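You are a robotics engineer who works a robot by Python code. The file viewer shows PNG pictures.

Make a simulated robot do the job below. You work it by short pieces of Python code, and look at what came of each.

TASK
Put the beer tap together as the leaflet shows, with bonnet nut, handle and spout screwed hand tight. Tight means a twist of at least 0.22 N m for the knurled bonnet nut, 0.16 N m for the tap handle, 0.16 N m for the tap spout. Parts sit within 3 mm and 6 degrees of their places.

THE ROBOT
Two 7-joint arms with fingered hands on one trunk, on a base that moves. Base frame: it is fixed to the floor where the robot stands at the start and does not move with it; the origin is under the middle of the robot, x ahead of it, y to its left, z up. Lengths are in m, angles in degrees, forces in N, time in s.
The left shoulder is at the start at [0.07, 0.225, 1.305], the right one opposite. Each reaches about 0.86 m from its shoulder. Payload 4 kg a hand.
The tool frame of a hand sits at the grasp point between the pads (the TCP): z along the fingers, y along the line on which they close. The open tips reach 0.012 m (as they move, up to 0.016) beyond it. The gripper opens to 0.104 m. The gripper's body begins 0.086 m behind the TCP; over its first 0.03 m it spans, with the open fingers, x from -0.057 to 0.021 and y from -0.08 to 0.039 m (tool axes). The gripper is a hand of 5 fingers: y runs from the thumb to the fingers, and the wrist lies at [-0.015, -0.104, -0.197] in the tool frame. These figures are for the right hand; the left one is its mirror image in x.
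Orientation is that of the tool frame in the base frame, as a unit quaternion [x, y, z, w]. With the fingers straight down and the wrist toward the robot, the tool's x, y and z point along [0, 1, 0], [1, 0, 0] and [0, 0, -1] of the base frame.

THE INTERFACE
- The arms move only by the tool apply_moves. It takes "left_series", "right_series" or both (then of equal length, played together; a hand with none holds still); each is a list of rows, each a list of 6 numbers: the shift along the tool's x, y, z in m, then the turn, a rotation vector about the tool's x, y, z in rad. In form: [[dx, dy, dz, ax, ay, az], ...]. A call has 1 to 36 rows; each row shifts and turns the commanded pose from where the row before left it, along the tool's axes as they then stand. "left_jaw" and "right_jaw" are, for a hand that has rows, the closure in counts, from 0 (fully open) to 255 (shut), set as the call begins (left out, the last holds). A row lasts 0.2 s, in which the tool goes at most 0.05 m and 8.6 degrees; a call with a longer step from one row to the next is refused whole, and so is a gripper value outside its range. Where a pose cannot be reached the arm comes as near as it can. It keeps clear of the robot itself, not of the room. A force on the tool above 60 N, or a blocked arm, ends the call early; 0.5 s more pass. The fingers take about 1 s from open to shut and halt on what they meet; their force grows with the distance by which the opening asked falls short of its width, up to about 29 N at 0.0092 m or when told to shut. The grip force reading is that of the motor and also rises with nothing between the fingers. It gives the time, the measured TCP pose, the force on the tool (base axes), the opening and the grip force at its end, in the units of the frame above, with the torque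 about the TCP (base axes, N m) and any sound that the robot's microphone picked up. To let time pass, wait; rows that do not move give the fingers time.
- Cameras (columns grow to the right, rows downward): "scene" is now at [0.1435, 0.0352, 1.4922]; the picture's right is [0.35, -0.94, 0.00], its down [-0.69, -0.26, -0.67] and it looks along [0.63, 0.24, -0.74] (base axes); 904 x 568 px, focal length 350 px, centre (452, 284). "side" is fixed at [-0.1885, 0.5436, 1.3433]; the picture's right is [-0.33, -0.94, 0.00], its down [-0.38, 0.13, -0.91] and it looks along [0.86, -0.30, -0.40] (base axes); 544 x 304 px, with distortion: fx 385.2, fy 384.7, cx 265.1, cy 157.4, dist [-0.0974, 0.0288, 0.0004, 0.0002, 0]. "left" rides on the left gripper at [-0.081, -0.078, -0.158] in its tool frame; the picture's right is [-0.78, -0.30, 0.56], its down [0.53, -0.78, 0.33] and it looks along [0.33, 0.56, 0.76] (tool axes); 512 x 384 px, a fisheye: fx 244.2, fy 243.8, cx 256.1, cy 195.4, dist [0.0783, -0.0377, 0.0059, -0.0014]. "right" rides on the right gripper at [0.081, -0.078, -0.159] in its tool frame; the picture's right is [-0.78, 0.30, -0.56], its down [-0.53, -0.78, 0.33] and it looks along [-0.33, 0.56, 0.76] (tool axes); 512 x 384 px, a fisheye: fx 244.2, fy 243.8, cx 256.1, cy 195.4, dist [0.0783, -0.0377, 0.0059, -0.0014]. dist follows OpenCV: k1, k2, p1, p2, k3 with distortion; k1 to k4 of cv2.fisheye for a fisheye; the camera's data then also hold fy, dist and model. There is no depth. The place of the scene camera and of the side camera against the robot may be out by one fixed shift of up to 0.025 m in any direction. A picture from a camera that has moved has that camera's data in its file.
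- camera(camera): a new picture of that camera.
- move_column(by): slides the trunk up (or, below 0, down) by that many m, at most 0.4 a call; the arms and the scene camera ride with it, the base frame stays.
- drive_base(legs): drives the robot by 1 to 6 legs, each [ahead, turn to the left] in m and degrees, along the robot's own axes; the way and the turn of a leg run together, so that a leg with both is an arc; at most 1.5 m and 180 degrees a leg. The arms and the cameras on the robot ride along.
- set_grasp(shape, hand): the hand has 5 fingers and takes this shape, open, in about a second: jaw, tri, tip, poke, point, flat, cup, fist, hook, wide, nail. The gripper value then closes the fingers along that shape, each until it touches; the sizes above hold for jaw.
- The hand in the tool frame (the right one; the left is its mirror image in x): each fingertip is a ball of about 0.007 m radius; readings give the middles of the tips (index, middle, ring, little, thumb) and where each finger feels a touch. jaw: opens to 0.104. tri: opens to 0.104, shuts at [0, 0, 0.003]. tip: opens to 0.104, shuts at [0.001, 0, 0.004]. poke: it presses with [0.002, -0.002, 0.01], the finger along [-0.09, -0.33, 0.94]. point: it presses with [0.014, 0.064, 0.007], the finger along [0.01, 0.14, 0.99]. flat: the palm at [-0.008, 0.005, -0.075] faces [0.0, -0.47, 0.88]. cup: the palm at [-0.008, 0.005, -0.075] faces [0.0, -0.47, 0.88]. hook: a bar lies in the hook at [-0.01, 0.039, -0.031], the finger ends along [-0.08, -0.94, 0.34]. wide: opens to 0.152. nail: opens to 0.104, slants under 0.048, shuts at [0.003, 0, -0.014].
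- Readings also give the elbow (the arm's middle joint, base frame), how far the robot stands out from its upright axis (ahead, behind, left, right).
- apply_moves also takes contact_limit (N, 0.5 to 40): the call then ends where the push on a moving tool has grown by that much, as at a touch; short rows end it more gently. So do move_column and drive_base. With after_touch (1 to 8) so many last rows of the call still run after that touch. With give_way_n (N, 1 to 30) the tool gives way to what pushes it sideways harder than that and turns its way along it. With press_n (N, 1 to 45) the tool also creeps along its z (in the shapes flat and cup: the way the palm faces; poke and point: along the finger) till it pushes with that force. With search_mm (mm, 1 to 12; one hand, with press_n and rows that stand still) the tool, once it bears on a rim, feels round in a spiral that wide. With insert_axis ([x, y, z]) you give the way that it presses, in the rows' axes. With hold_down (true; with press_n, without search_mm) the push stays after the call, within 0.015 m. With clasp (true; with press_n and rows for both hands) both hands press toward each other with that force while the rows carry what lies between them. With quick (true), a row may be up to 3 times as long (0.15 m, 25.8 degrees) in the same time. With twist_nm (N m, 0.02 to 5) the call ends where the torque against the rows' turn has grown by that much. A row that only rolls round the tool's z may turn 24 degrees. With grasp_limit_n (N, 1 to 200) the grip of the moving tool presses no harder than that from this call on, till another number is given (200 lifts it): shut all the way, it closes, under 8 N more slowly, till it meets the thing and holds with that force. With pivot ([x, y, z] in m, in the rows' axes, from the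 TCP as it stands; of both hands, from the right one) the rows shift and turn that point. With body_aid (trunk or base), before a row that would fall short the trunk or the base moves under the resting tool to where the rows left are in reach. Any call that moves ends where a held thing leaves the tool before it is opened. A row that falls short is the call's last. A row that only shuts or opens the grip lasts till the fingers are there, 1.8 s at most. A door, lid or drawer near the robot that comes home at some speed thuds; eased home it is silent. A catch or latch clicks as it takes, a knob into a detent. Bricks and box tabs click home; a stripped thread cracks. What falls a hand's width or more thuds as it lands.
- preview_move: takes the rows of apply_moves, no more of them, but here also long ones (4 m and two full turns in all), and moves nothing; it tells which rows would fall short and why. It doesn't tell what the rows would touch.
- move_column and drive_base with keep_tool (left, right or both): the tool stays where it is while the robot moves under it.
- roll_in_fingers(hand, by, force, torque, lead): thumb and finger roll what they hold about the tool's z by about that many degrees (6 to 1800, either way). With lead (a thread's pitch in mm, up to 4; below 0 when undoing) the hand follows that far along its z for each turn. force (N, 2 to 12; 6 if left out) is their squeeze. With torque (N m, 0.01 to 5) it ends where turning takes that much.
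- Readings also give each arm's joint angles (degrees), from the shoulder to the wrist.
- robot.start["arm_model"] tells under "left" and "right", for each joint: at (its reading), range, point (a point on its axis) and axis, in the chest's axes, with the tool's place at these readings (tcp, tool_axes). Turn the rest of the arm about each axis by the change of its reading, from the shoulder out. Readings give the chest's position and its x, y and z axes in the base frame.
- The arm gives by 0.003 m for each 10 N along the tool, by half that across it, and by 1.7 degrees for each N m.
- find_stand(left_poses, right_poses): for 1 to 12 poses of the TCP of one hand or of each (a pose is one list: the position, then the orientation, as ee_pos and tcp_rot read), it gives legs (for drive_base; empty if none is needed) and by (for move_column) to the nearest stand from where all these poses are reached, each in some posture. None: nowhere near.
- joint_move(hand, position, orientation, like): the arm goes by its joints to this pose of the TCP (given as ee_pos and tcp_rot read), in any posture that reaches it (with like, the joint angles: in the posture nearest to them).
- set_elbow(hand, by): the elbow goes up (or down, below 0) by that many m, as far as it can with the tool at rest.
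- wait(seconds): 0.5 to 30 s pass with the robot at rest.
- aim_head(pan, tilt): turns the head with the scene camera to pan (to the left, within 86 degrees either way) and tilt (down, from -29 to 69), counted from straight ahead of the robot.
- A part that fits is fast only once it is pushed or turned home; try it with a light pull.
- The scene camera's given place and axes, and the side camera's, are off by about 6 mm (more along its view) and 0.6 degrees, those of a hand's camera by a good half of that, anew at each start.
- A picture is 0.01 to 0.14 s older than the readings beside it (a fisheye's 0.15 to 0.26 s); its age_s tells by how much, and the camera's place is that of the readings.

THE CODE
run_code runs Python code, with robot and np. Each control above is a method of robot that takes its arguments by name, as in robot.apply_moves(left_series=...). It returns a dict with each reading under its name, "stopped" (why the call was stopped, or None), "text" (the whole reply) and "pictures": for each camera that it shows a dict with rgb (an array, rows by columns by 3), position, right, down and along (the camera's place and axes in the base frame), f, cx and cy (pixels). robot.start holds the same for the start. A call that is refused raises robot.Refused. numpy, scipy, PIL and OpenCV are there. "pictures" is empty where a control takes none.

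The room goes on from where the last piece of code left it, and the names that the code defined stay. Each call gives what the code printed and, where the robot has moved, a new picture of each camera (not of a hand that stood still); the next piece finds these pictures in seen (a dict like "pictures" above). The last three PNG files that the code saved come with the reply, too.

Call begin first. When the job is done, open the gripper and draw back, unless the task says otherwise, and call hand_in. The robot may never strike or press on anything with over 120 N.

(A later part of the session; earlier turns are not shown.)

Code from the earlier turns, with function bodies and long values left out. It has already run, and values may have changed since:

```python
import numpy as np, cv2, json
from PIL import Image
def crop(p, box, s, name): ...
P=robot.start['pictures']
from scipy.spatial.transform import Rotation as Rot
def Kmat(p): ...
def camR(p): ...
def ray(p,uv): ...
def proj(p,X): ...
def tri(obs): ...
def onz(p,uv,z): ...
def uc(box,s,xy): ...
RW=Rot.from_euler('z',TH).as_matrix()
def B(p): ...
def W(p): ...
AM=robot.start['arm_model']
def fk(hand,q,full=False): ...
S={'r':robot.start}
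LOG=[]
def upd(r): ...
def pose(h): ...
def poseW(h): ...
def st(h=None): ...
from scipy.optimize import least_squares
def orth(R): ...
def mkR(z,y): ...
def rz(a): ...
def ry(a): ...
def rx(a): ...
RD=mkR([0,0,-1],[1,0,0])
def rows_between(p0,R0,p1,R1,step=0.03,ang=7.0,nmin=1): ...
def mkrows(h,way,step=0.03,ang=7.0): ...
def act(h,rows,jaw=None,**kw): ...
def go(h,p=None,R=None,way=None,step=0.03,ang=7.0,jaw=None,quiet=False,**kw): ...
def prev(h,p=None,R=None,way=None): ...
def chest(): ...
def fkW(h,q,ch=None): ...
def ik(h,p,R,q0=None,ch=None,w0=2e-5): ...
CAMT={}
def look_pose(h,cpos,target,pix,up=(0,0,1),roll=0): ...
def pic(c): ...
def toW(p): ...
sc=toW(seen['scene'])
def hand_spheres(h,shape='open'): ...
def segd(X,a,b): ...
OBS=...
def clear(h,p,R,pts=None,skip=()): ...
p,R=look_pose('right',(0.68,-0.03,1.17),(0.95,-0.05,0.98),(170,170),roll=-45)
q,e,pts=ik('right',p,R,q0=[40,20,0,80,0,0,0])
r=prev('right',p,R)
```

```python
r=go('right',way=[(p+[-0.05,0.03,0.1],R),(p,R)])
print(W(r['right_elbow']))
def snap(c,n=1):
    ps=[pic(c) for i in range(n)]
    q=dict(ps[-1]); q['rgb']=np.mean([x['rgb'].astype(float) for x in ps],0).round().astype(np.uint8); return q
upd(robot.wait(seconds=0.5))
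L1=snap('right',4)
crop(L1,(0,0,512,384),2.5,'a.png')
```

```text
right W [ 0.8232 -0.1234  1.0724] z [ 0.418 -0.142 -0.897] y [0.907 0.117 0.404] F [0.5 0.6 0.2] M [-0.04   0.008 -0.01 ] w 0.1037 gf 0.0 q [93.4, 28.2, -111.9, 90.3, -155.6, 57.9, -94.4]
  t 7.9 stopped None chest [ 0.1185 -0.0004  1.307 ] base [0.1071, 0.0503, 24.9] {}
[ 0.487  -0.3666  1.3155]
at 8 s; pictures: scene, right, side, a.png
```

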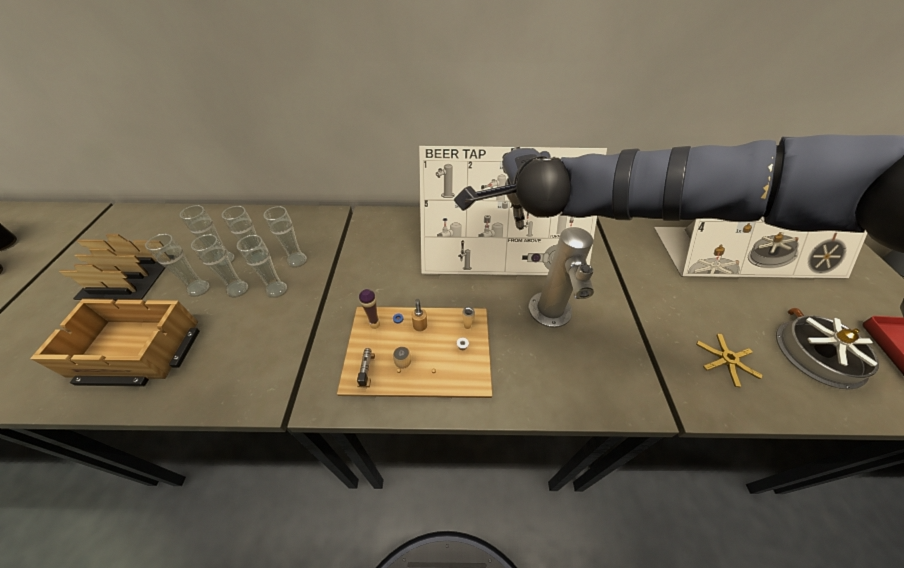

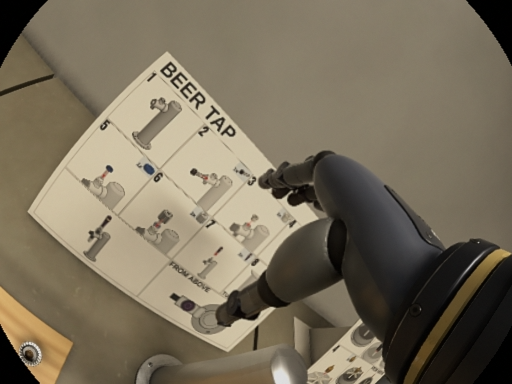

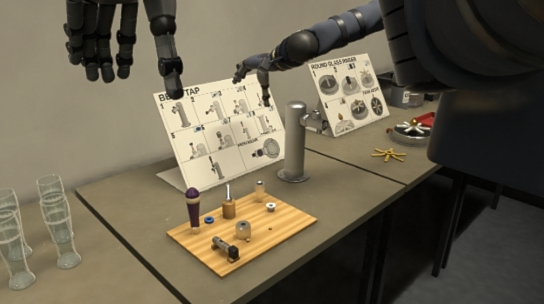

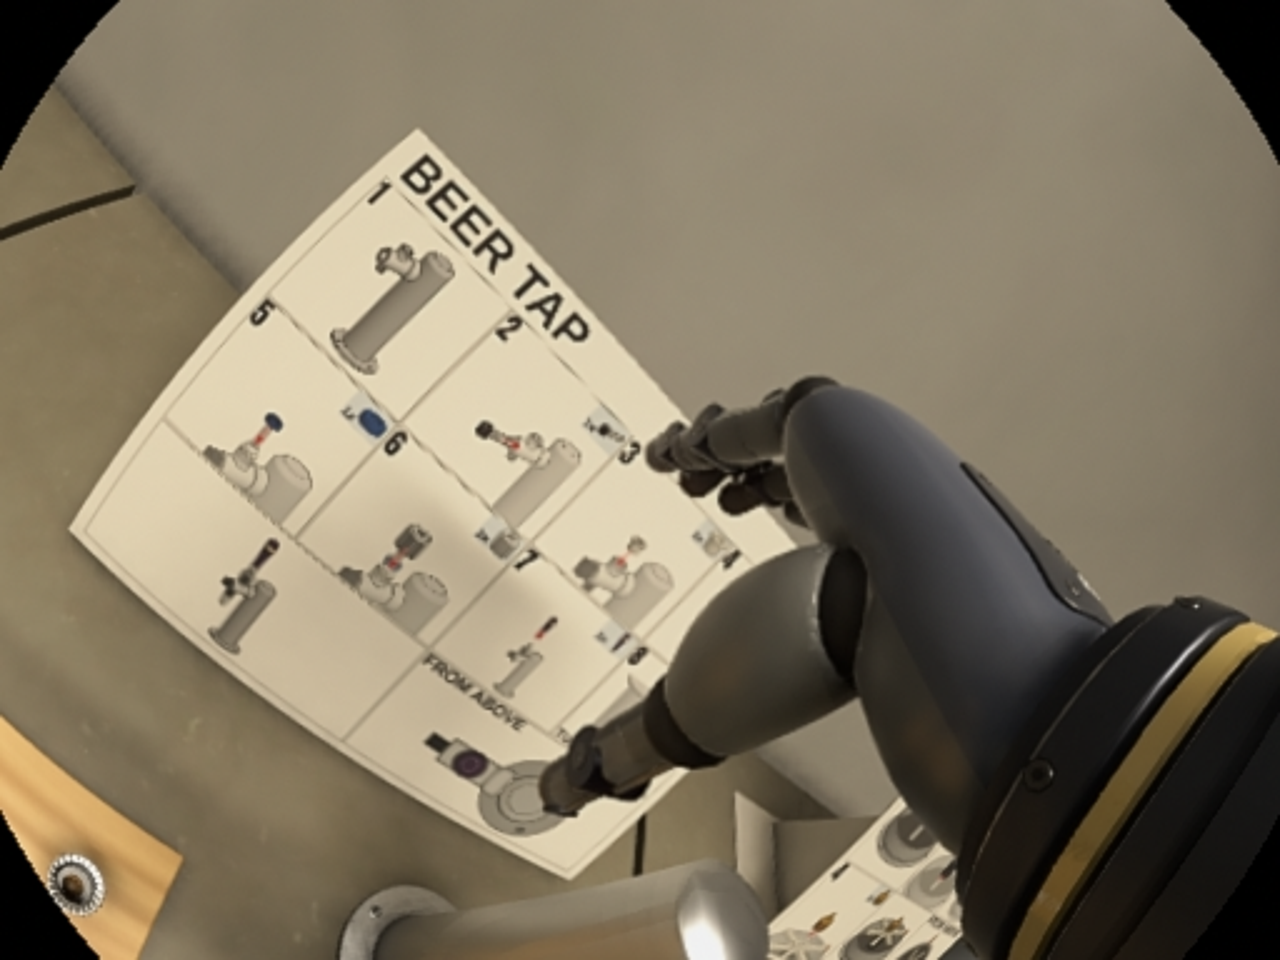

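```python
def planeview(p,c,ex,ey,w,h,s):
    # picture of the plane through c spanned by ex (right) and ey (down); s px per m
    nx,ny=int(w*s),int(h*s); gx,gy=np.meshgrid((np.arange(nx)-nx/2)/s,(np.arange(ny)-ny/2)/s)
    X=np.array(c)+gx.reshape(-1,1)*np.array(ex)+gy.reshape(-1,1)*np.array(ey)
    uv=proj(p,X).astype(np.float32)
    return cv2.remap(p['rgb'],uv[:,0].reshape(ny,nx),uv[:,1].reshape(ny,nx),cv2.INTER_CUBIC)
def save(a,n): Image.fromarray(a).save(n)
sc=toW(seen['scene'])
for a,b in [((419,146),(416,129)),((422,273),(70,530)),((587,276),(570,878))]:
    print(tri([(sc,a),(L1,uc((0,0),2.5,b))]))
def find_look(h,target,dist,dirv,pixs,rolls,minc=0.04,skip=(),q0=None):
    out=[]
    dirv=np.array(dirv,float);dirv/=np.linalg.norm(dirv)
    for pix in pixs:
        for roll in rolls:
            p,R=look_pose(h,np.array(target)+dist*dirv,target,pix,roll=roll,up=(0,0,1) if abs(dirv[2])<0.9 else (1,0,0))
            c=clear(h,p,R,skip=skip)
            if min(c.values())<minc: continue
            q,e,pts=ik(h,p,R,q0)
            c=clear(h,p,R,pts,skip=skip)
            if e<1e-3 and min(c.values())>=minc:
                out.append((p,R)); print(len(out)-1,pix,roll,p.round(3),R[:,2].round(2),R[:,1].round(2),q.round(),c)
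    return out
o=find_look('right',(0.95,-0.24,0.98),0.17,(-0.8,0,0.6),[(130,130),(160,90),(110,190)],range(-120,61,20))
```

```text
(array([1.0541, 0.0802, 1.0552]), [4.5, 4.5])
(array([0.8587, 0.0712, 0.8193]), [4.6, 4.6])
(array([ 0.8684, -0.3545,  0.7989]), [0.4, 0.4])
at 8 s; pictures: none, as the robot has not moved
```

```python
lc=np.array([0.945,-0.14,0.94]); lex=np.array([0,-1,0.]); ley=np.array([-0.58,0,-0.81])
save(planeview(L1,lc,lex,ley,0.48,0.36,2800),'a.png')
o=find_look('right',(0.96,-0.25,0.97),0.22,(-0.75,0.0,0.65),[(130,130),(160,90),(110,190),(240,80)],range(-160,61,20),minc=0.035)
```

```text
at 8 s; pictures: a.png
```

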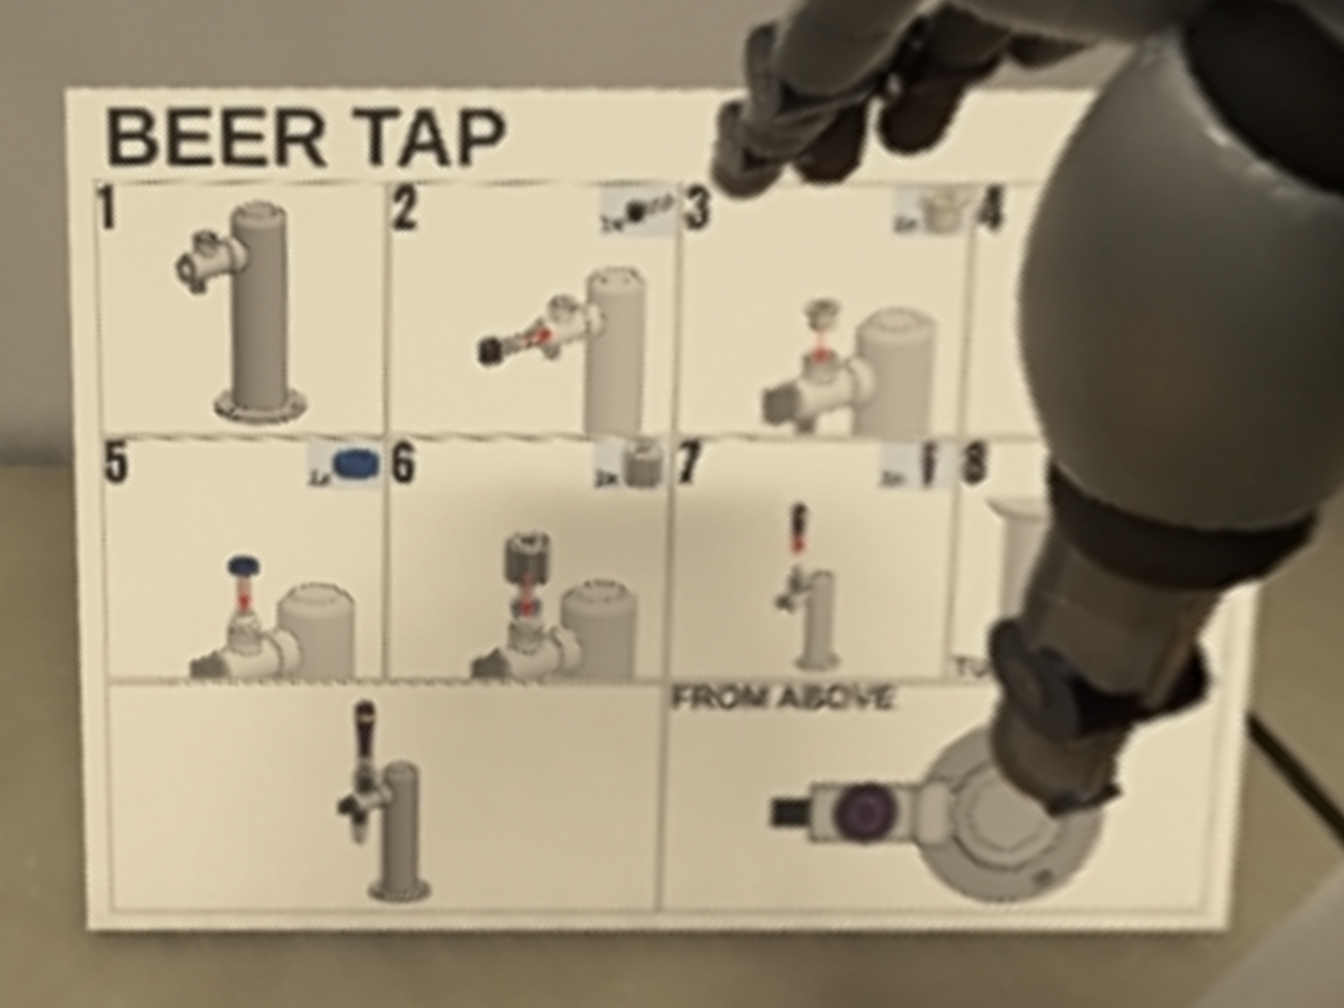

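```python
o=find_look('right',(0.96,-0.25,0.97),0.26,(-0.8,0.0,0.62),[(150,130),(180,90),(130,190)],range(-100,21,20),minc=0.035)
```

```text
0 (180, 90) -20 [ 0.827 -0.342  0.973] [ 0.1   0.04 -0.99] [ 0.96 -0.25  0.09] [  85.   44. -110.   70. -125.   37. -113.] {'leaflet': 0.037, 'column': 0.054, 'faucet': 0.071}
at 8 s; pictures: none, as the robot has not moved
```

```python
p,R=look_pose('right',(0.72,-0.21,1.20),(0.97,-0.24,0.97),(150,160),roll=-50)
q,e,pts=ik('right',p,R); print(p,R[:,2],q,e,clear('right',p,R,pts))
p0,R0=poseW('right')
def check(h,way,skip=(),n=6):
    p,R=poseW(h); q=None; worst={}
    for p1,R1 in way:
        p1=p if p1 is None else np.array(p1,float); R1=R if R1 is None else R1
        rv=Rot.from_matrix(R.T@R1).as_rotvec()
        for t in np.linspace(0,1,n+1)[1:]:
            pp=p+(p1-p)*t; RR=R@Rot.from_rotvec(rv*t).as_matrix()
            q,e,pts=ik(h,pp,RR,q)
            if e>1e-3: worst['IK']=min(worst.get('IK',0),-round(e,4))
            for k,v in clear(h,pp,RR,pts,skip).items(): worst[k]=min(worst.get(k,9),v)
        p,R=p1,R1
    print('clearance',dict(sorted(worst.items(),key=lambda kv:kv[1])[:4]),'q',q.round()); return min(worst.values())
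way=[(p0+[0,0,0.06],None),(p+[0,0,0.03],R),(p,R)]
if check('right',way)>0.03:
    go('right',way=way); upd(robot.wait(seconds=0.5))
    L2=snap('right',4); save(planeview(L2,lc,lex,ley,0.48,0.36,2800),'a.png')
```

```text
[ 0.8472 -0.3215  1.1028] [ 0.3163 -0.2681 -0.91  ] [ 101.7919   44.5632 -117.8594   82.9975 -138.9849   42.4902 -119.8503] 1.2371490919171334e-05 {'column': 0.075, 'leaflet': 0.093, 'faucet': 0.106}
clearance {'column': 0.045, 'faucet': 0.086, 'leaflet': 0.093, 'neck': 0.105} q [ 101.   45. -117.   83. -139.   43. -120.]
right W [ 0.8499 -0.3196  1.1031] z [ 0.32  -0.264 -0.91 ] y [0.947 0.117 0.299] F [0.1 0.2 0.4] M [0.048 0.033 0.   ] w 0.1037 gf 0.0 q [100.7, 44.5, -116.3, 82.5, -139.1, 42.6, -120.8]
  t 10.8 stopped None chest [0.119  0.     1.3074] base [0.1071, 0.0503, 24.9] {}
at 11 s; pictures: scene, right, side, a.png
```

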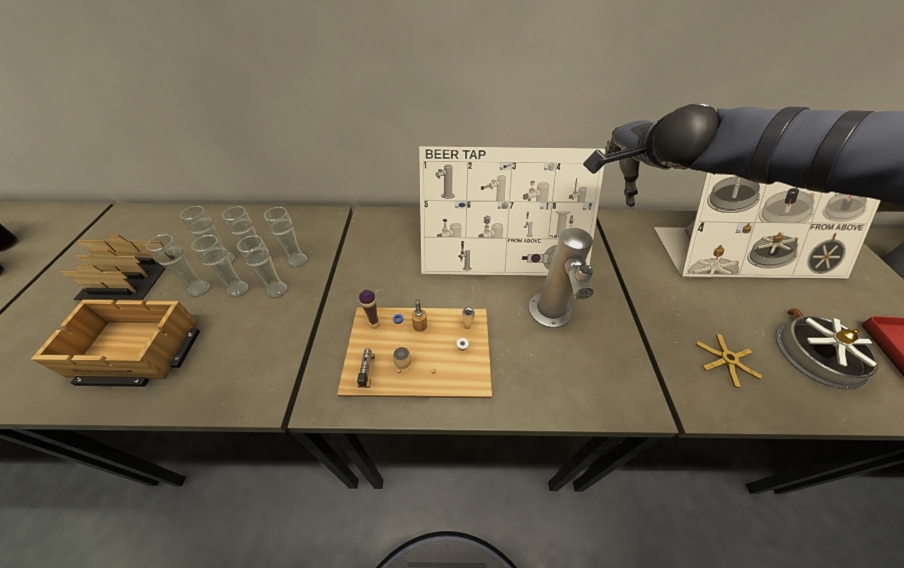

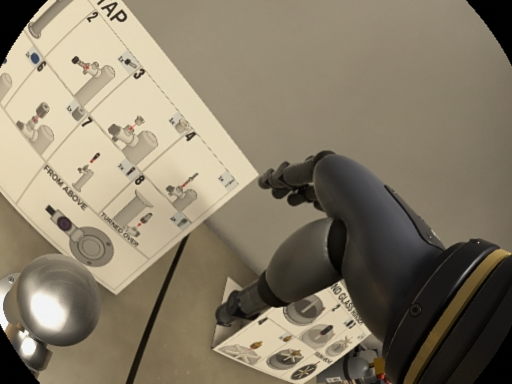

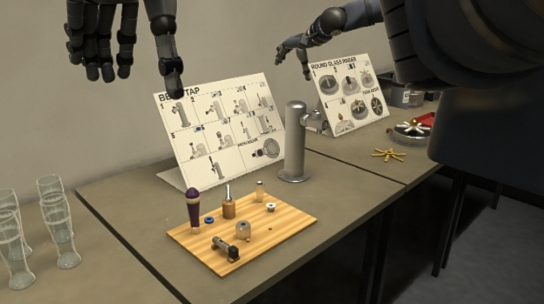

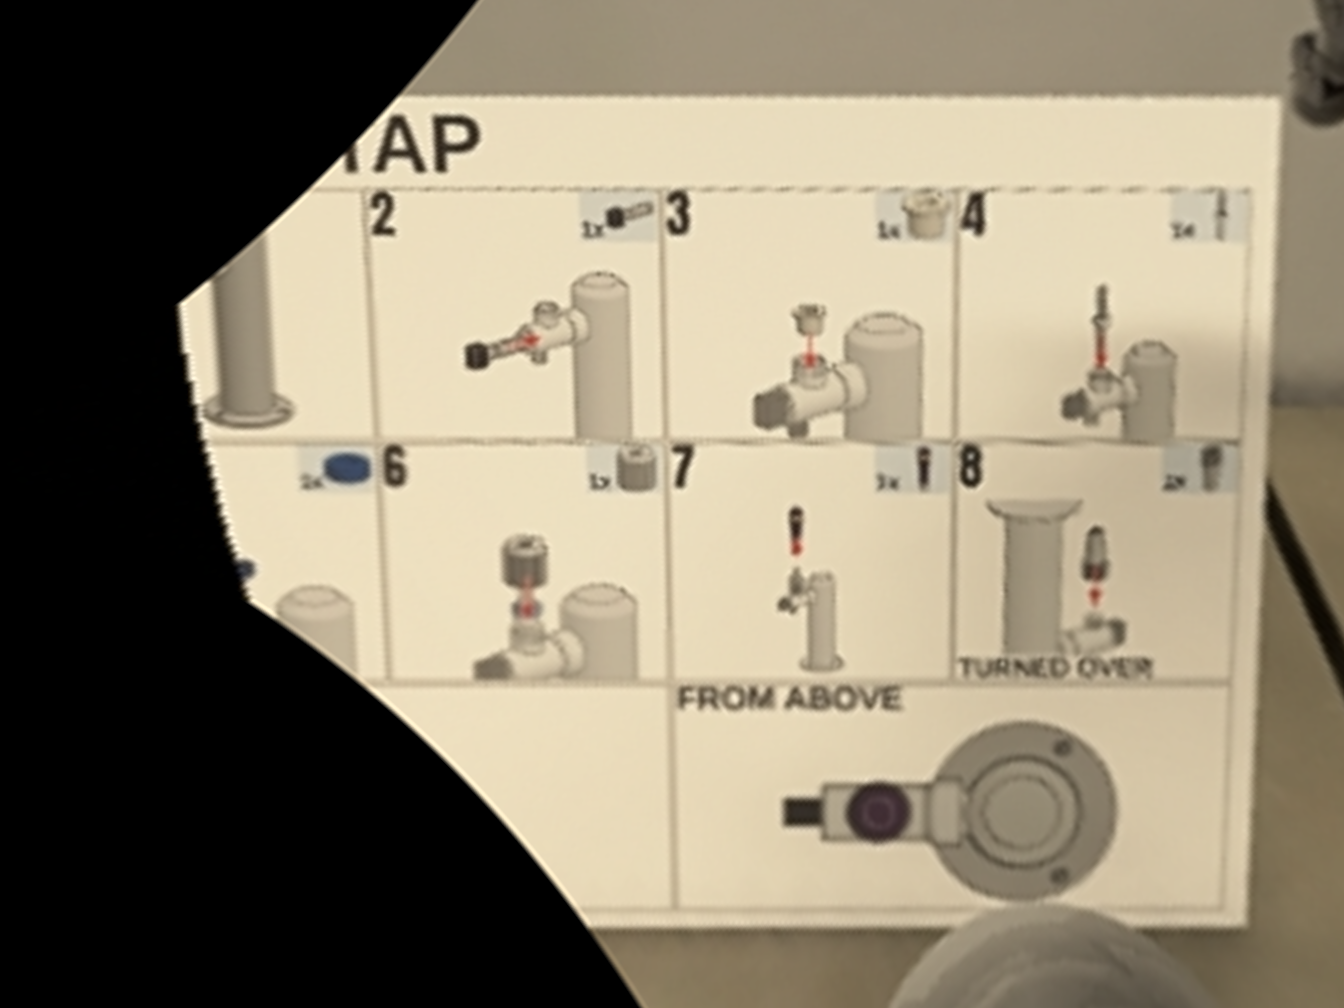

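```python
T=(0.685,-0.235,1.01)
print('top'); o1=find_look('right',T,0.16,(-0.15,0,1),[(170,200),(150,120)],range(-120,61,30),minc=0.035)
print('front'); o2=find_look('right',(0.655,-0.235,1.005),0.16,(-1,0,0.15),[(170,200),(150,120),(250,80)],range(-120,91,30),minc=0.035)
print('left'); o3=find_look('right',T,0.18,(-0.3,1,0.2),[(170,200),(150,120),(250,80)],range(-120,91,30),minc=0.035)
```

```text
top
0 (170, 200) 0 [ 0.657 -0.299  0.984] [-0.18  0.26 -0.95] [ 0.83 -0.47 -0.29] [  96.   58. -117.  102. -113.   57.  -93.] {'faucet': 0.037, 'neck': 0.056, 'column': 0.058}
1 (170, 200) 60 [ 0.618 -0.24   0.978] [ 0.21  0.41 -0.89] [ 0.05 -0.91 -0.4 ] [  90.   51. -112.  113. -115.   77.  -19.] {'faucet': 0.035, 'neck': 0.057, 'table': 0.1}
2 (150, 120) -30 [ 0.652 -0.346  1.008] [-0.47 -0.14 -0.87] [ 0.88 -0.12 -0.46] [  99.   52. -116.   90.  -99.   70. -138.] {'column': 0.071, 'faucet': 0.076, 'neck': 0.079}
3 (150, 120) 0 [ 0.601 -0.315  1.001] [-0.46  0.18 -0.87] [ 0.71 -0.51 -0.49] [ 100.   56. -118.  101.  -98.   73. -103.] {'faucet': 0.079, 'neck': 0.081, 'column': 0.103}
4 (150, 120) 30 [ 0.573 -0.262  0.996] [-0.3   0.45 -0.84] [ 0.38 -0.75 -0.54] [ 100.   57. -119.  109.  -95.   73.  -66.] {'faucet': 0.066, 'neck': 0.082, 'table': 0.12}
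5 (150, 120) 60 [ 0.574 -0.202  0.997] [-0.02  0.6  -0.8 ] [-0.03 -0.8  -0.6 ] [  99.   52. -118.  112.  -91.   70.  -30.] {'faucet': 0.057, 'neck': 0.082, 'table': 0.117}
front
0 (170, 200) 0 [ 0.672 -0.299  0.971] [ 0.85  0.26 -0.45] [ 0.52 -0.47  0.71] [ -12.   11.    6.  103. -161.   -2. -155.] {'faucet': 0.056, 'column': 0.061, 'neck': 0.064}
1 (170, 200) 30 [ 0.668 -0.275  0.943] [ 0.88  0.39 -0.28] [ 0.47 -0.8   0.38] [ -12.    0.    8.   99. -153.   -4. -143.] {'faucet': 0.058, 'table': 0.06, 'neck': 0.062}
2 (170, 200) 60 [ 0.666 -0.24   0.931] [ 0.91  0.41 -0.07] [ 0.4  -0.91 -0.08] [ -11.  -13.   11.   98. -149.    0. -130.] {'table': 0.039, 'column': 0.049, 'neck': 0.057}
3 (150, 120) 0 [ 0.639 -0.315  0.922] [ 0.69  0.18 -0.7 ] [ 0.67 -0.51  0.54] [ -14.   -0.   16.  110. -161.   21. -167.] {'table': 0.05, 'faucet': 0.081, 'neck': 0.085}
4 (250, 80) -30 [ 0.636 -0.297  0.907] [ 0.41  0.14 -0.9 ] [ 0.91 -0.05  0.41] [ -11.   30.   -3.  111. -161.   35. -159.] {'table': 0.041, 'faucet': 0.043, 'neck': 0.046}
5 (250, 80) 60 [ 0.642 -0.135  0.945] [0.56 0.83 0.06] [ 0.82 -0.54 -0.17] [  36.   49.  -92.   98.  -73.  -52. -129.] {'neck': 0.041, 'faucet': 0.043, 'table': 0.046}
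6 (250, 80) 90 [ 0.65  -0.118  1.002] [0.62 0.65 0.45] [ 0.78 -0.45 -0.43] [  32.   43.  -85.   99.  -75.  -59. -108.] {'faucet': 0.043, 'neck': 0.045, 'column': 0.061}
left
0 (170, 200) -90 [ 0.659 -0.257  1.073] [-0.06 -0.9  -0.43] [ 0.89 -0.24  0.38] [ 104.    6. -143.   97. -122.  112.  -81.] {'column': 0.042, 'faucet': 0.045, 'neck': 0.053}
1 (150, 120) 0 [ 0.597 -0.221  0.932] [ 0.36 -0.58 -0.72] [-0.28 -0.81  0.51] [  84.   -1. -142.   84. -101.  112.   22.] {'faucet': 0.058, 'table': 0.061, 'neck': 0.083}
at 11 s; pictures: none, as the robot has not moved
```

```python
V={}
def visit(name,h,pR,lift=0.0,minc=0.025,via=None,skip=()):
    p,R=pR; p0,R0=poseW(h)
    way=(via or ([(p0+[0,0,lift],None),(np.r_[p[:2],max(p[2],p0[2]+lift)],R)] if lift else []))+[(p,R)]
    if check(h,way,skip)<minc: print('NOT MOVED'); return False
    r=go(h,way=way)
    upd(robot.wait(seconds=0.6))
    V[name]=snap(h,3); V[name]['tcp']=poseW(h); V[name]['hand']=h
    return True
def pview(p,target,fov,n=500,up=(0,0,1)):
    # rectified look at the target; fov = width in m at the target
    d=np.array(target)-p['position']; d/=np.linalg.norm(d)
    if abs(d@np.array(up))>0.93: up=(1,0,0)
    ex=np.cross(d,up); ex/=np.linalg.norm(ex); ey=np.cross(d,ex)
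    im=planeview(p,target,ex,ey,fov,fov,n/fov+1e-6)
    return im,(p,np.array(target,float),ex,ey,n/fov,n)
def pv2uv(m,xy):
    p,c,ex,ey,s,n=m; return proj(p,c+(xy[0]-n/2)/s*ex+(xy[1]-n/2)/s*ey)
def pvproj(m,X):
    p,c,ex,ey,s,n=m; X=np.array(X,float).reshape(-1,3); o=p['position']; d=np.cross(ex,ey)
    Y=o+(X-o)*(((c-o)@d)/((X-o)@d))[:,None]-c
    return np.stack([Y@ex*s+n/2,Y@ey*s+n/2],1)
def tile(ims,name,cols=2):
    while len(ims)%cols: ims=ims+[np.zeros_like(ims[0])]
    save(np.vstack([np.hstack(ims[i:i+cols]) for i in range(0,len(ims),cols)]),name)
p0,_=poseW('right')
visit('t2','right',o1[2],via=[((0.68,-0.36,1.12),o1[2][1])])
visit('t4','right',o1[4],lift=0.02)
tile([pview(V[k],T,0.13,600)[0] for k in ('t2','t4') if k in V],'a.png')
```

```text
clearance {'column': 0.071, 'faucet': 0.076, 'neck': 0.079, 'leaflet': 0.111} q [ 101.   51. -120.   90.  -97.   69. -138.]
right W [ 0.6511 -0.3458  1.01  ] z [-0.473 -0.139 -0.87 ] y [ 0.88  -0.122 -0.459] F [ 0.6 -0.3  0. ] M [ 0.    0.   -0.01] w 0.1037 gf 0.0 q [103.4, 50.7, -122.7, 90.2, -95.9, 67.6, -137.5]
  t 14.0 stopped None chest [ 0.1177 -0.0001  1.3061] base [0.1071, 0.0503, 24.9] {}
clearance {'faucet': 0.057, 'column': 0.071, 'neck': 0.073, 'table': 0.12} q [ 103.   55. -123.  109.  -93.   71.  -66.]
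right W [ 0.5718 -0.2649  0.9963] z [-0.295  0.452 -0.842] y [ 0.379 -0.754 -0.537] F [-0.5 -0.1  0.5] M [0.022 0.001 0.01 ] w 0.1037 gf 0.0 q [102.6, 56.1, -122.6, 109.2, -93.8, 71.3, -66.5]
  t 17.5 stopped None chest [ 0.1162 -0.0004  1.3074] base [0.1071, 0.0503, 24.9] {}
at 18 s; pictures: scene, right, side, a.png
```

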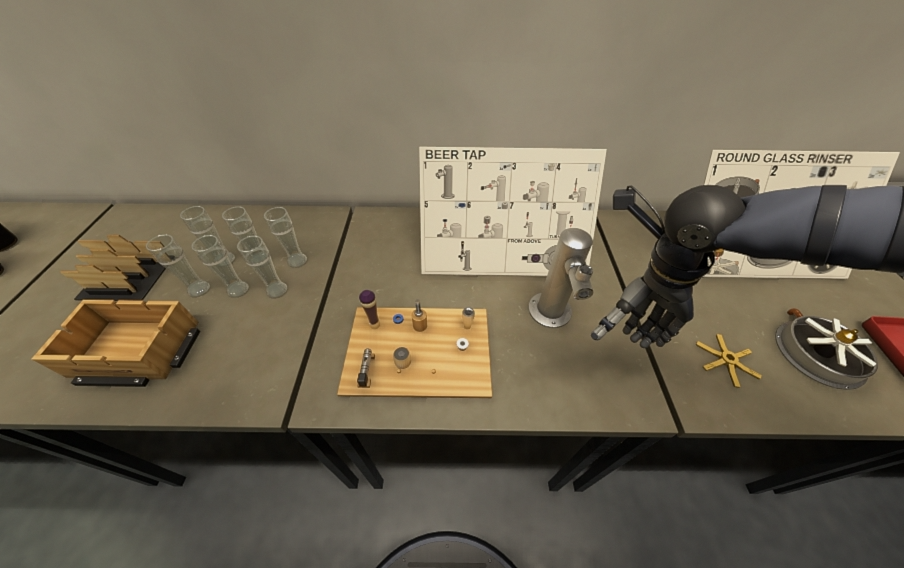

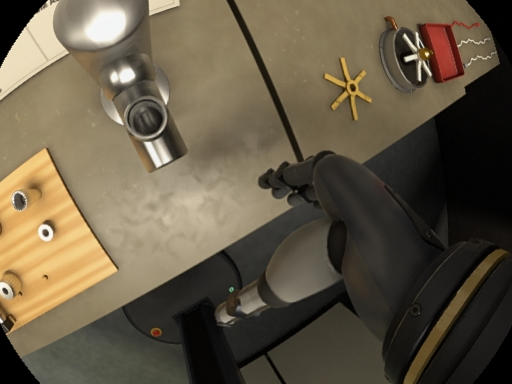

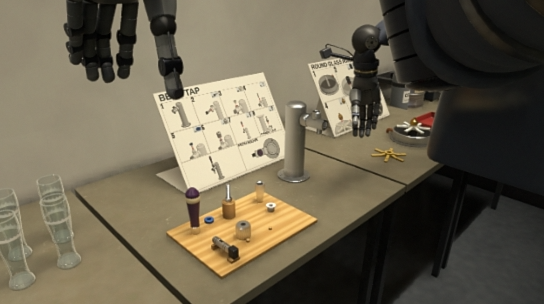

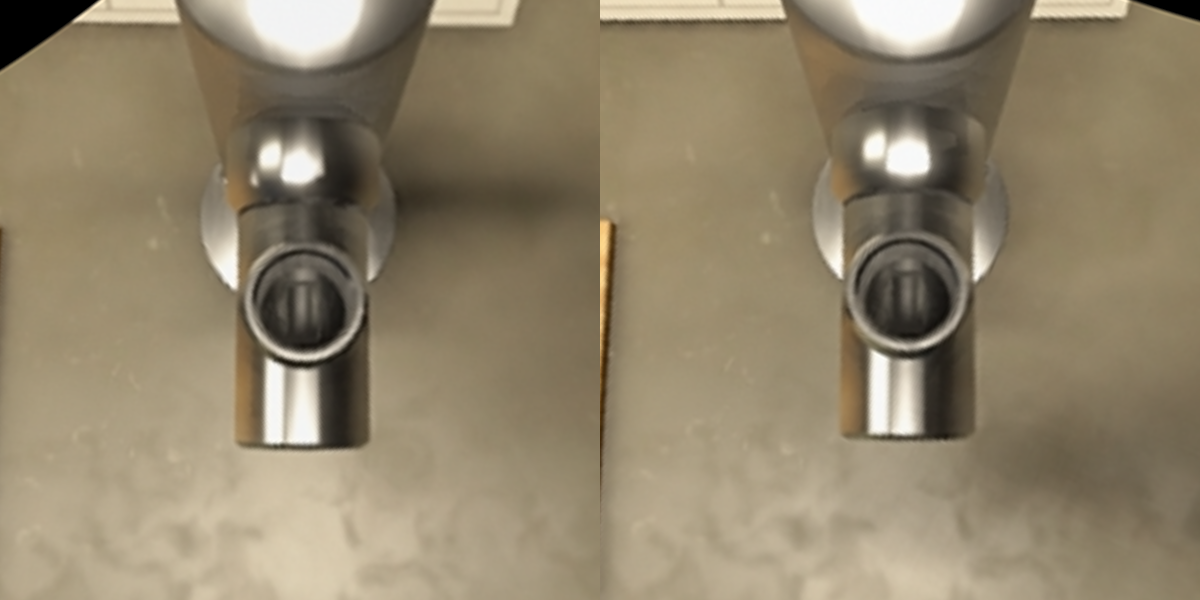

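```python
print('front-up'); o2=find_look('right',(0.66,-0.235,1.005),0.17,(-1,0.0,0.7),[(170,200),(130,150)],range(-60,61,30),minc=0.04)
print('front'); o3=find_look('right',(0.655,-0.235,1.005),0.19,(-1,0.0,0.1),[(170,200),(130,150),(250,80)],range(-60,91,30),minc=0.04)
print('left'); o4=find_look('right',(0.675,-0.235,1.0),0.2,(-0.25,1,0.1),[(170,200),(130,150),(250,80)],range(-90,91,30),minc=0.04)
```

```text
front-up
front
0 (170, 200) 0 [ 0.643 -0.299  0.974] [ 0.88  0.26 -0.4 ] [ 0.48 -0.47  0.74] [ -17.   11.    6.  105. -161.   -8. -154.] {'faucet': 0.057, 'neck': 0.062, 'column': 0.08}
1 (170, 200) 30 [ 0.641 -0.275  0.947] [ 0.89  0.39 -0.23] [ 0.45 -0.8   0.4 ] [ -16.    3.    6.  101. -146.  -10. -147.] {'faucet': 0.058, 'neck': 0.061, 'table': 0.065}
2 (170, 200) 60 [ 0.64  -0.24   0.935] [ 0.91  0.41 -0.02] [ 0.4  -0.91 -0.06] [ -16.   -9.    7.  100. -141.   -6. -133.] {'table': 0.044, 'neck': 0.056, 'faucet': 0.058}
3 (130, 150) 30 [ 0.615 -0.283  0.907] [ 0.82  0.34 -0.45] [ 0.5  -0.81  0.3 ] [ -19.   -7.   14.  107. -161.    8. -142.] {'table': 0.043, 'faucet': 0.09, 'neck': 0.092}
4 (250, 80) -30 [ 0.611 -0.297  0.909] [ 0.46  0.14 -0.88] [ 0.89 -0.05  0.46] [ -16.   28.    1.  114. -161.   31. -162.] {'table': 0.041, 'faucet': 0.045, 'neck': 0.051}
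5 (250, 80) 60 [ 0.615 -0.135  0.947] [0.55 0.83 0.09] [ 0.83 -0.54 -0.13] [  -2.   38.  -41.   99. -101.  -26. -129.] {'faucet': 0.045, 'table': 0.048, 'neck': 0.049}
6 (250, 80) 90 [ 0.621 -0.118  1.005] [0.59 0.65 0.48] [ 0.8  -0.45 -0.39] [  -3.   30.  -39.  101. -105.  -32. -107.] {'faucet': 0.045, 'neck': 0.054, 'table': 0.071}
left
at 18 s; pictures: none, as the robot has not moved
```

```python
way=[((0.52,-0.25,1.06),None),((0.52,-0.12,1.08),mkR([0,0,-1],[0.6,0.8,0]))]
if check('right',way)>0.04:
    go('right',way=way)
    ims=[]
    for shp in ('tip','nail','tri'):
        r=upd(robot.set_grasp(shape=shp,hand='right')); print(shp,'open',r['right_fingertips'],r['right_grip_width'])
        for j in (150,200,255):
            r=act('right',[[0]*6],jaw=j); print(j,r['right_fingertips'],r['right_grip_width'],r['right_grip_force'])
            if j==200:
                upd(robot.wait(seconds=0.5)); V['f_'+shp]=snap('right'); ims.append(cv2.resize(V['f_'+shp]['rgb'][100:384,150:450],None,fx=2,fy=2))
    tile(ims,'a.png')
```

```text
clearance {'faucet': 0.066, 'neck': 0.084, 'table': 0.131, 'column': 0.136} q [ 112.   57. -121.  134. -111.   39. -147.]
right W [ 0.5209 -0.1197  1.0808] z [-0.002  0.004 -1.   ] y [0.601 0.799 0.002] F [-0.4  0.4  0.4] M [0.04  0.015 0.01 ] w 0.1037 gf 0.1 q [110.9, 56.9, -120.2, 134.5, -110.4, 39.7, -147.0]
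  t 22.7 stopped None chest [0.1167 0.0002 1.3063] base [0.107, 0.0503, 24.9] {}
tip open [[0.0001, 0.0575, 0.0012], [-0.0087, -0.0028, -0.0432], [-0.0254, -0.0066, -0.0524], [-0.0356, -0.0091, -0.0547], [-0.0004, -0.0587, 0.0024]] 0.0978
150 [[-0.0002, 0.0281, 0.0033], [-0.0089, -0.0038, -0.0469], [-0.0247, -0.0071, -0.0565], [-0.0359, -0.0082, -0.062], [-0.0002, -0.0298, 0.0038]] 0.0421 0.0
200 [[0.0002, 0.0184, 0.0043], [-0.0089, -0.0038, -0.0469], [-0.0259, -0.0067, -0.055], [-0.0359, -0.0082, -0.062], [-0.0011, -0.0192, 0.0023]] 0.0183 0.1
255 [[0.001, 0.0021, 0.004], [-0.0088, -0.0035, -0.0498], [-0.025, -0.0068, -0.0582], [-0.0355, -0.0075, -0.0644], [-0.0021, -0.0052, 0.0019]] 0.0 28.9
nail open [[-0.0008, 0.055, 0.0035], [-0.0092, -0.0043, -0.0466], [-0.0247, -0.007, -0.0562], [-0.0355, -0.0076, -0.0631], [0.0006, -0.0528, 0.0037]] 0.0955
150 [[0.0007, 0.0278, -0.0139], [-0.0092, -0.0043, -0.0466], [-0.0246, -0.008, -0.0548], [-0.0363, -0.0084, -0.0616], [0.0011, -0.0309, -0.014]] 0.0423 0.1
200 [[0.0028, 0.0191, -0.0147], [-0.0092, -0.0043, -0.0466], [-0.0246, -0.008, -0.0548], [-0.0363, -0.0079, -0.0622], [0.0033, -0.0202, -0.0151]] 0.0241 0.0
255 [[0.0038, 0.0053, -0.013], [-0.008, -0.0041, -0.0465], [-0.0246, -0.008, -0.0548], [-0.0363, -0.0079, -0.0622], [0.0019, -0.0073, -0.0144]] 0.0 15.7
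tri open [[0.0084, 0.0551, 0.004], [-0.0097, 0.0546, 0.0042], [-0.0246, -0.008, -0.0548], [-0.0367, -0.0078, -0.0617], [0.0001, -0.0565, 0.0022]] 0.0948
150 [[0.0083, 0.0282, 0.0041], [-0.007, 0.0295, 0.0037], [-0.0246, -0.008, -0.0548], [-0.0355, -0.0074, -0.0621], [-0.0001, -0.0276, 0.0034]] 0.0416 0.1
200 [[0.0075, 0.0151, 0.003], [-0.0089, 0.0143, 0.0032], [-0.0247, -0.007, -0.0564], [-0.0359, -0.0084, -0.0626], [-0.0004, -0.0136, 0.0016]] 0.021 0.0
255 [[0.0088, 0.0018, 0.0038], [-0.0092, 0.0015, 0.0028], [-0.0253, -0.0062, -0.0563], [-0.036, -0.0084, -0.0621], [-0.0012, -0.0047, 0.0029]] 0.0001 28.6
at 41 s; pictures: scene, right, side, a.png
```

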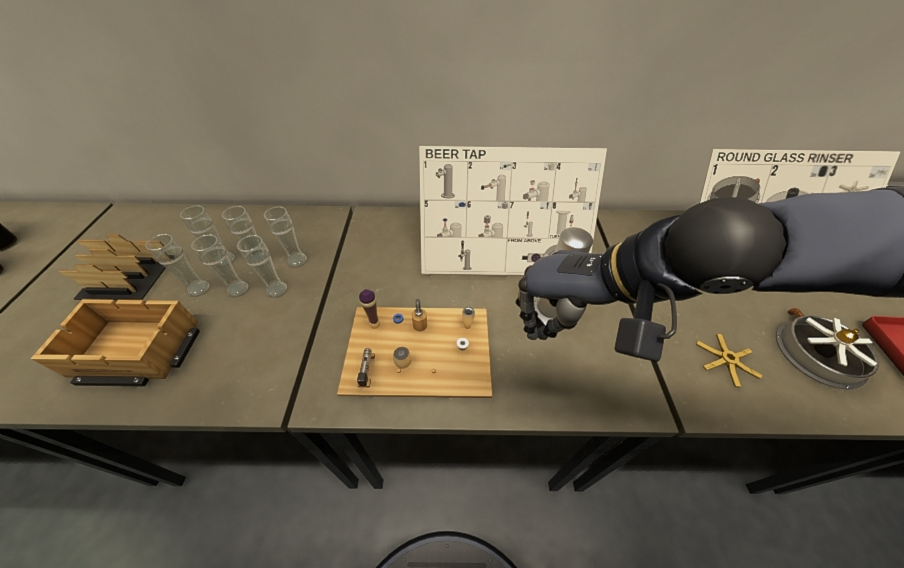

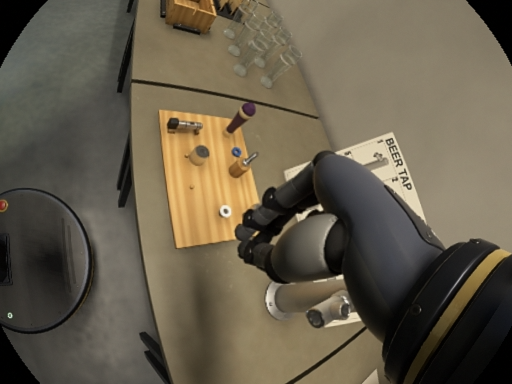

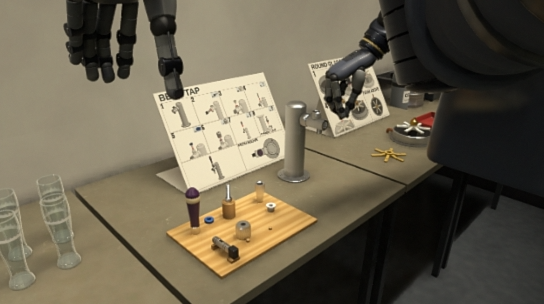

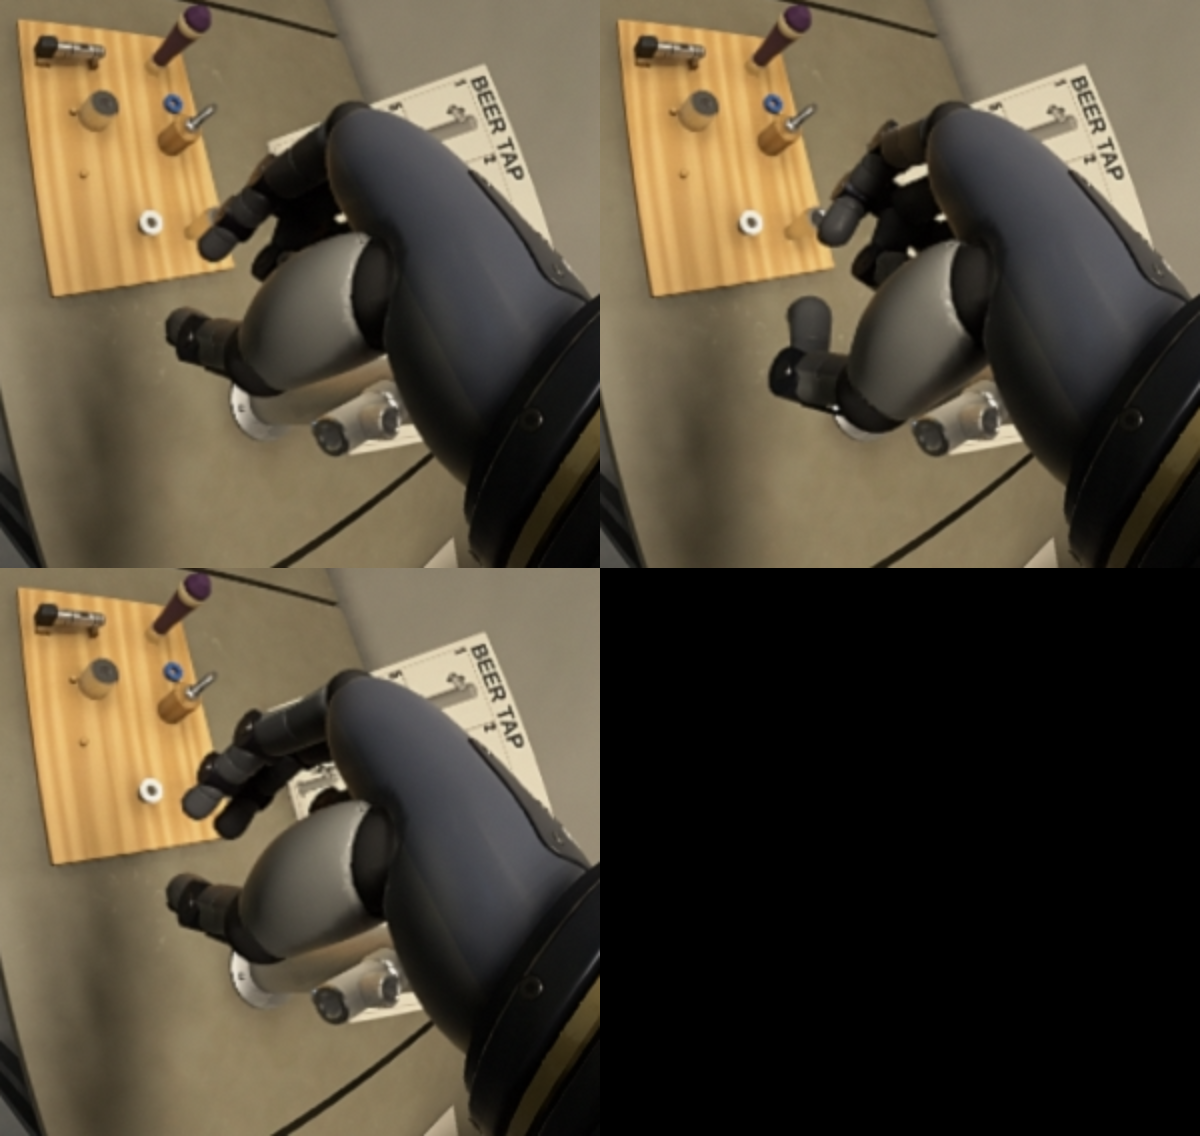

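```python
upd(robot.set_grasp(shape='tip',hand='right'))
def RDy(a): return rz(a)@RD     # fingers down, tool y at heading a (0 = into table, 90 = left)
poses=[('b1',(0.60,0.0,1.02),RDy(60)),('b2',(0.62,0.10,1.02),RDy(75)),('b3',(0.66,0.03,1.02),RDy(10)),('b4',(0.62,-0.02,1.02),RDy(-30)),('b5',(0.60,0.03,1.02),ry(-25)@RDy(0)),('b6',(0.62,0.03,1.02),rx(25)@RDy(40))]
for n,p,R in poses:
    visit(n,'right',(np.array(p),R),minc=0.035)
def topview(p,c=(0.64,0.07,0.83),w=0.36,h=0.27,s=1700): return planeview(p,c,(0,-1,0),(-1,0,0),w,h,s)
tile([topview(V[n]) for n,_,_ in poses if n in V],'a.png')
```

```text
clearance {'lever': 0.087, 'handle': 0.133, 'spout': 0.136, 'faucet': 0.148} q [  99.   29. -117.  109. -110.   32. -149.]
right W [0.5963 0.002  1.0172] z [-0.002 -0.004 -1.   ] y [ 0.495  0.869 -0.004] F [-0.8  0.6 -0.3] M [0.031 0.019 0.   ] w 0.1037 gf 0.0 q [99.4, 28.2, -118.1, 109.2, -110.9, 31.4, -146.8]
  t 44.2 stopped None chest [ 0.1175 -0.0004  1.3074] base [0.107, 0.0503, 24.9] {}
clearance {'IK': -0.0113, 'handle': 0.06, 'lever': 0.077, 'nut': 0.138} q [ 100.   10. -119.   93.  -90.   26. -169.]
NOT MOVED
clearance {'lever': 0.076, 'handle': 0.114, 'spout': 0.125} q [  92.   15. -108.  100. -130.   66.  -91.]
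right W [0.6644 0.0284 1.0224] z [-0.004  0.002 -1.   ] y [ 0.986  0.164 -0.004] F [ 0.9 -0.1 -0.2] M [-0.022 -0.001 -0.02 ] w 0.1037 gf 0.0 q [92.1, 15.4, -107.7, 99.4, -129.7, 66.7, -91.9]
  t 46.8 stopped None chest [ 0.1177 -0.      1.3059] base [0.107, 0.0503, 24.9] {}
clearance {'lever': 0.085, 'faucet': 0.118, 'spout': 0.121, 'neck': 0.125} q [  90.   13. -106.  104. -125.   96.  -55.]
right W [ 0.6207 -0.0196  1.0188] z [ 0.006  0.006 -1.   ] y [ 0.868 -0.497  0.002] F [-0.5 -0.4 -0.2] M [-0.031  0.004  0.02 ] w 0.1037 gf 0.0 q [89.4, 13.0, -105.6, 104.8, -125.9, 95.7, -55.0]
  t 49.0 stopped None chest [0.1172 0.0006 1.3061] base [0.1071, 0.0503, 24.9] {}
clearance {'lever': 0.11, 'spout': 0.127, 'faucet': 0.129, 'nut': 0.147} q [  92.    5. -122.  117. -157.   95.  -53.]
right W [0.5987 0.0308 1.02  ] z [ 0.412 -0.009 -0.911] y [0.911 0.005 0.412] F [ 0.4 -0.6 -0.1] M [-0.022 -0.001 -0.01 ] w 0.1037 gf 0.1 q [92.8, 4.5, -121.8, 117.0, -155.9, 95.2, -53.1]
  t 51.4 stopped None chest [0.1172 0.001  1.3061] base [0.1071, 0.0503, 24.9] {}
clearance {'IK': -0.0112, 'lever': 0.083, 'handle': 0.119, 'spout': 0.136} q [  67.   38.  -88.  110. -136.   32. -126.]
NOT MOVED
at 52 s; pictures: scene, right, side, a.png
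```

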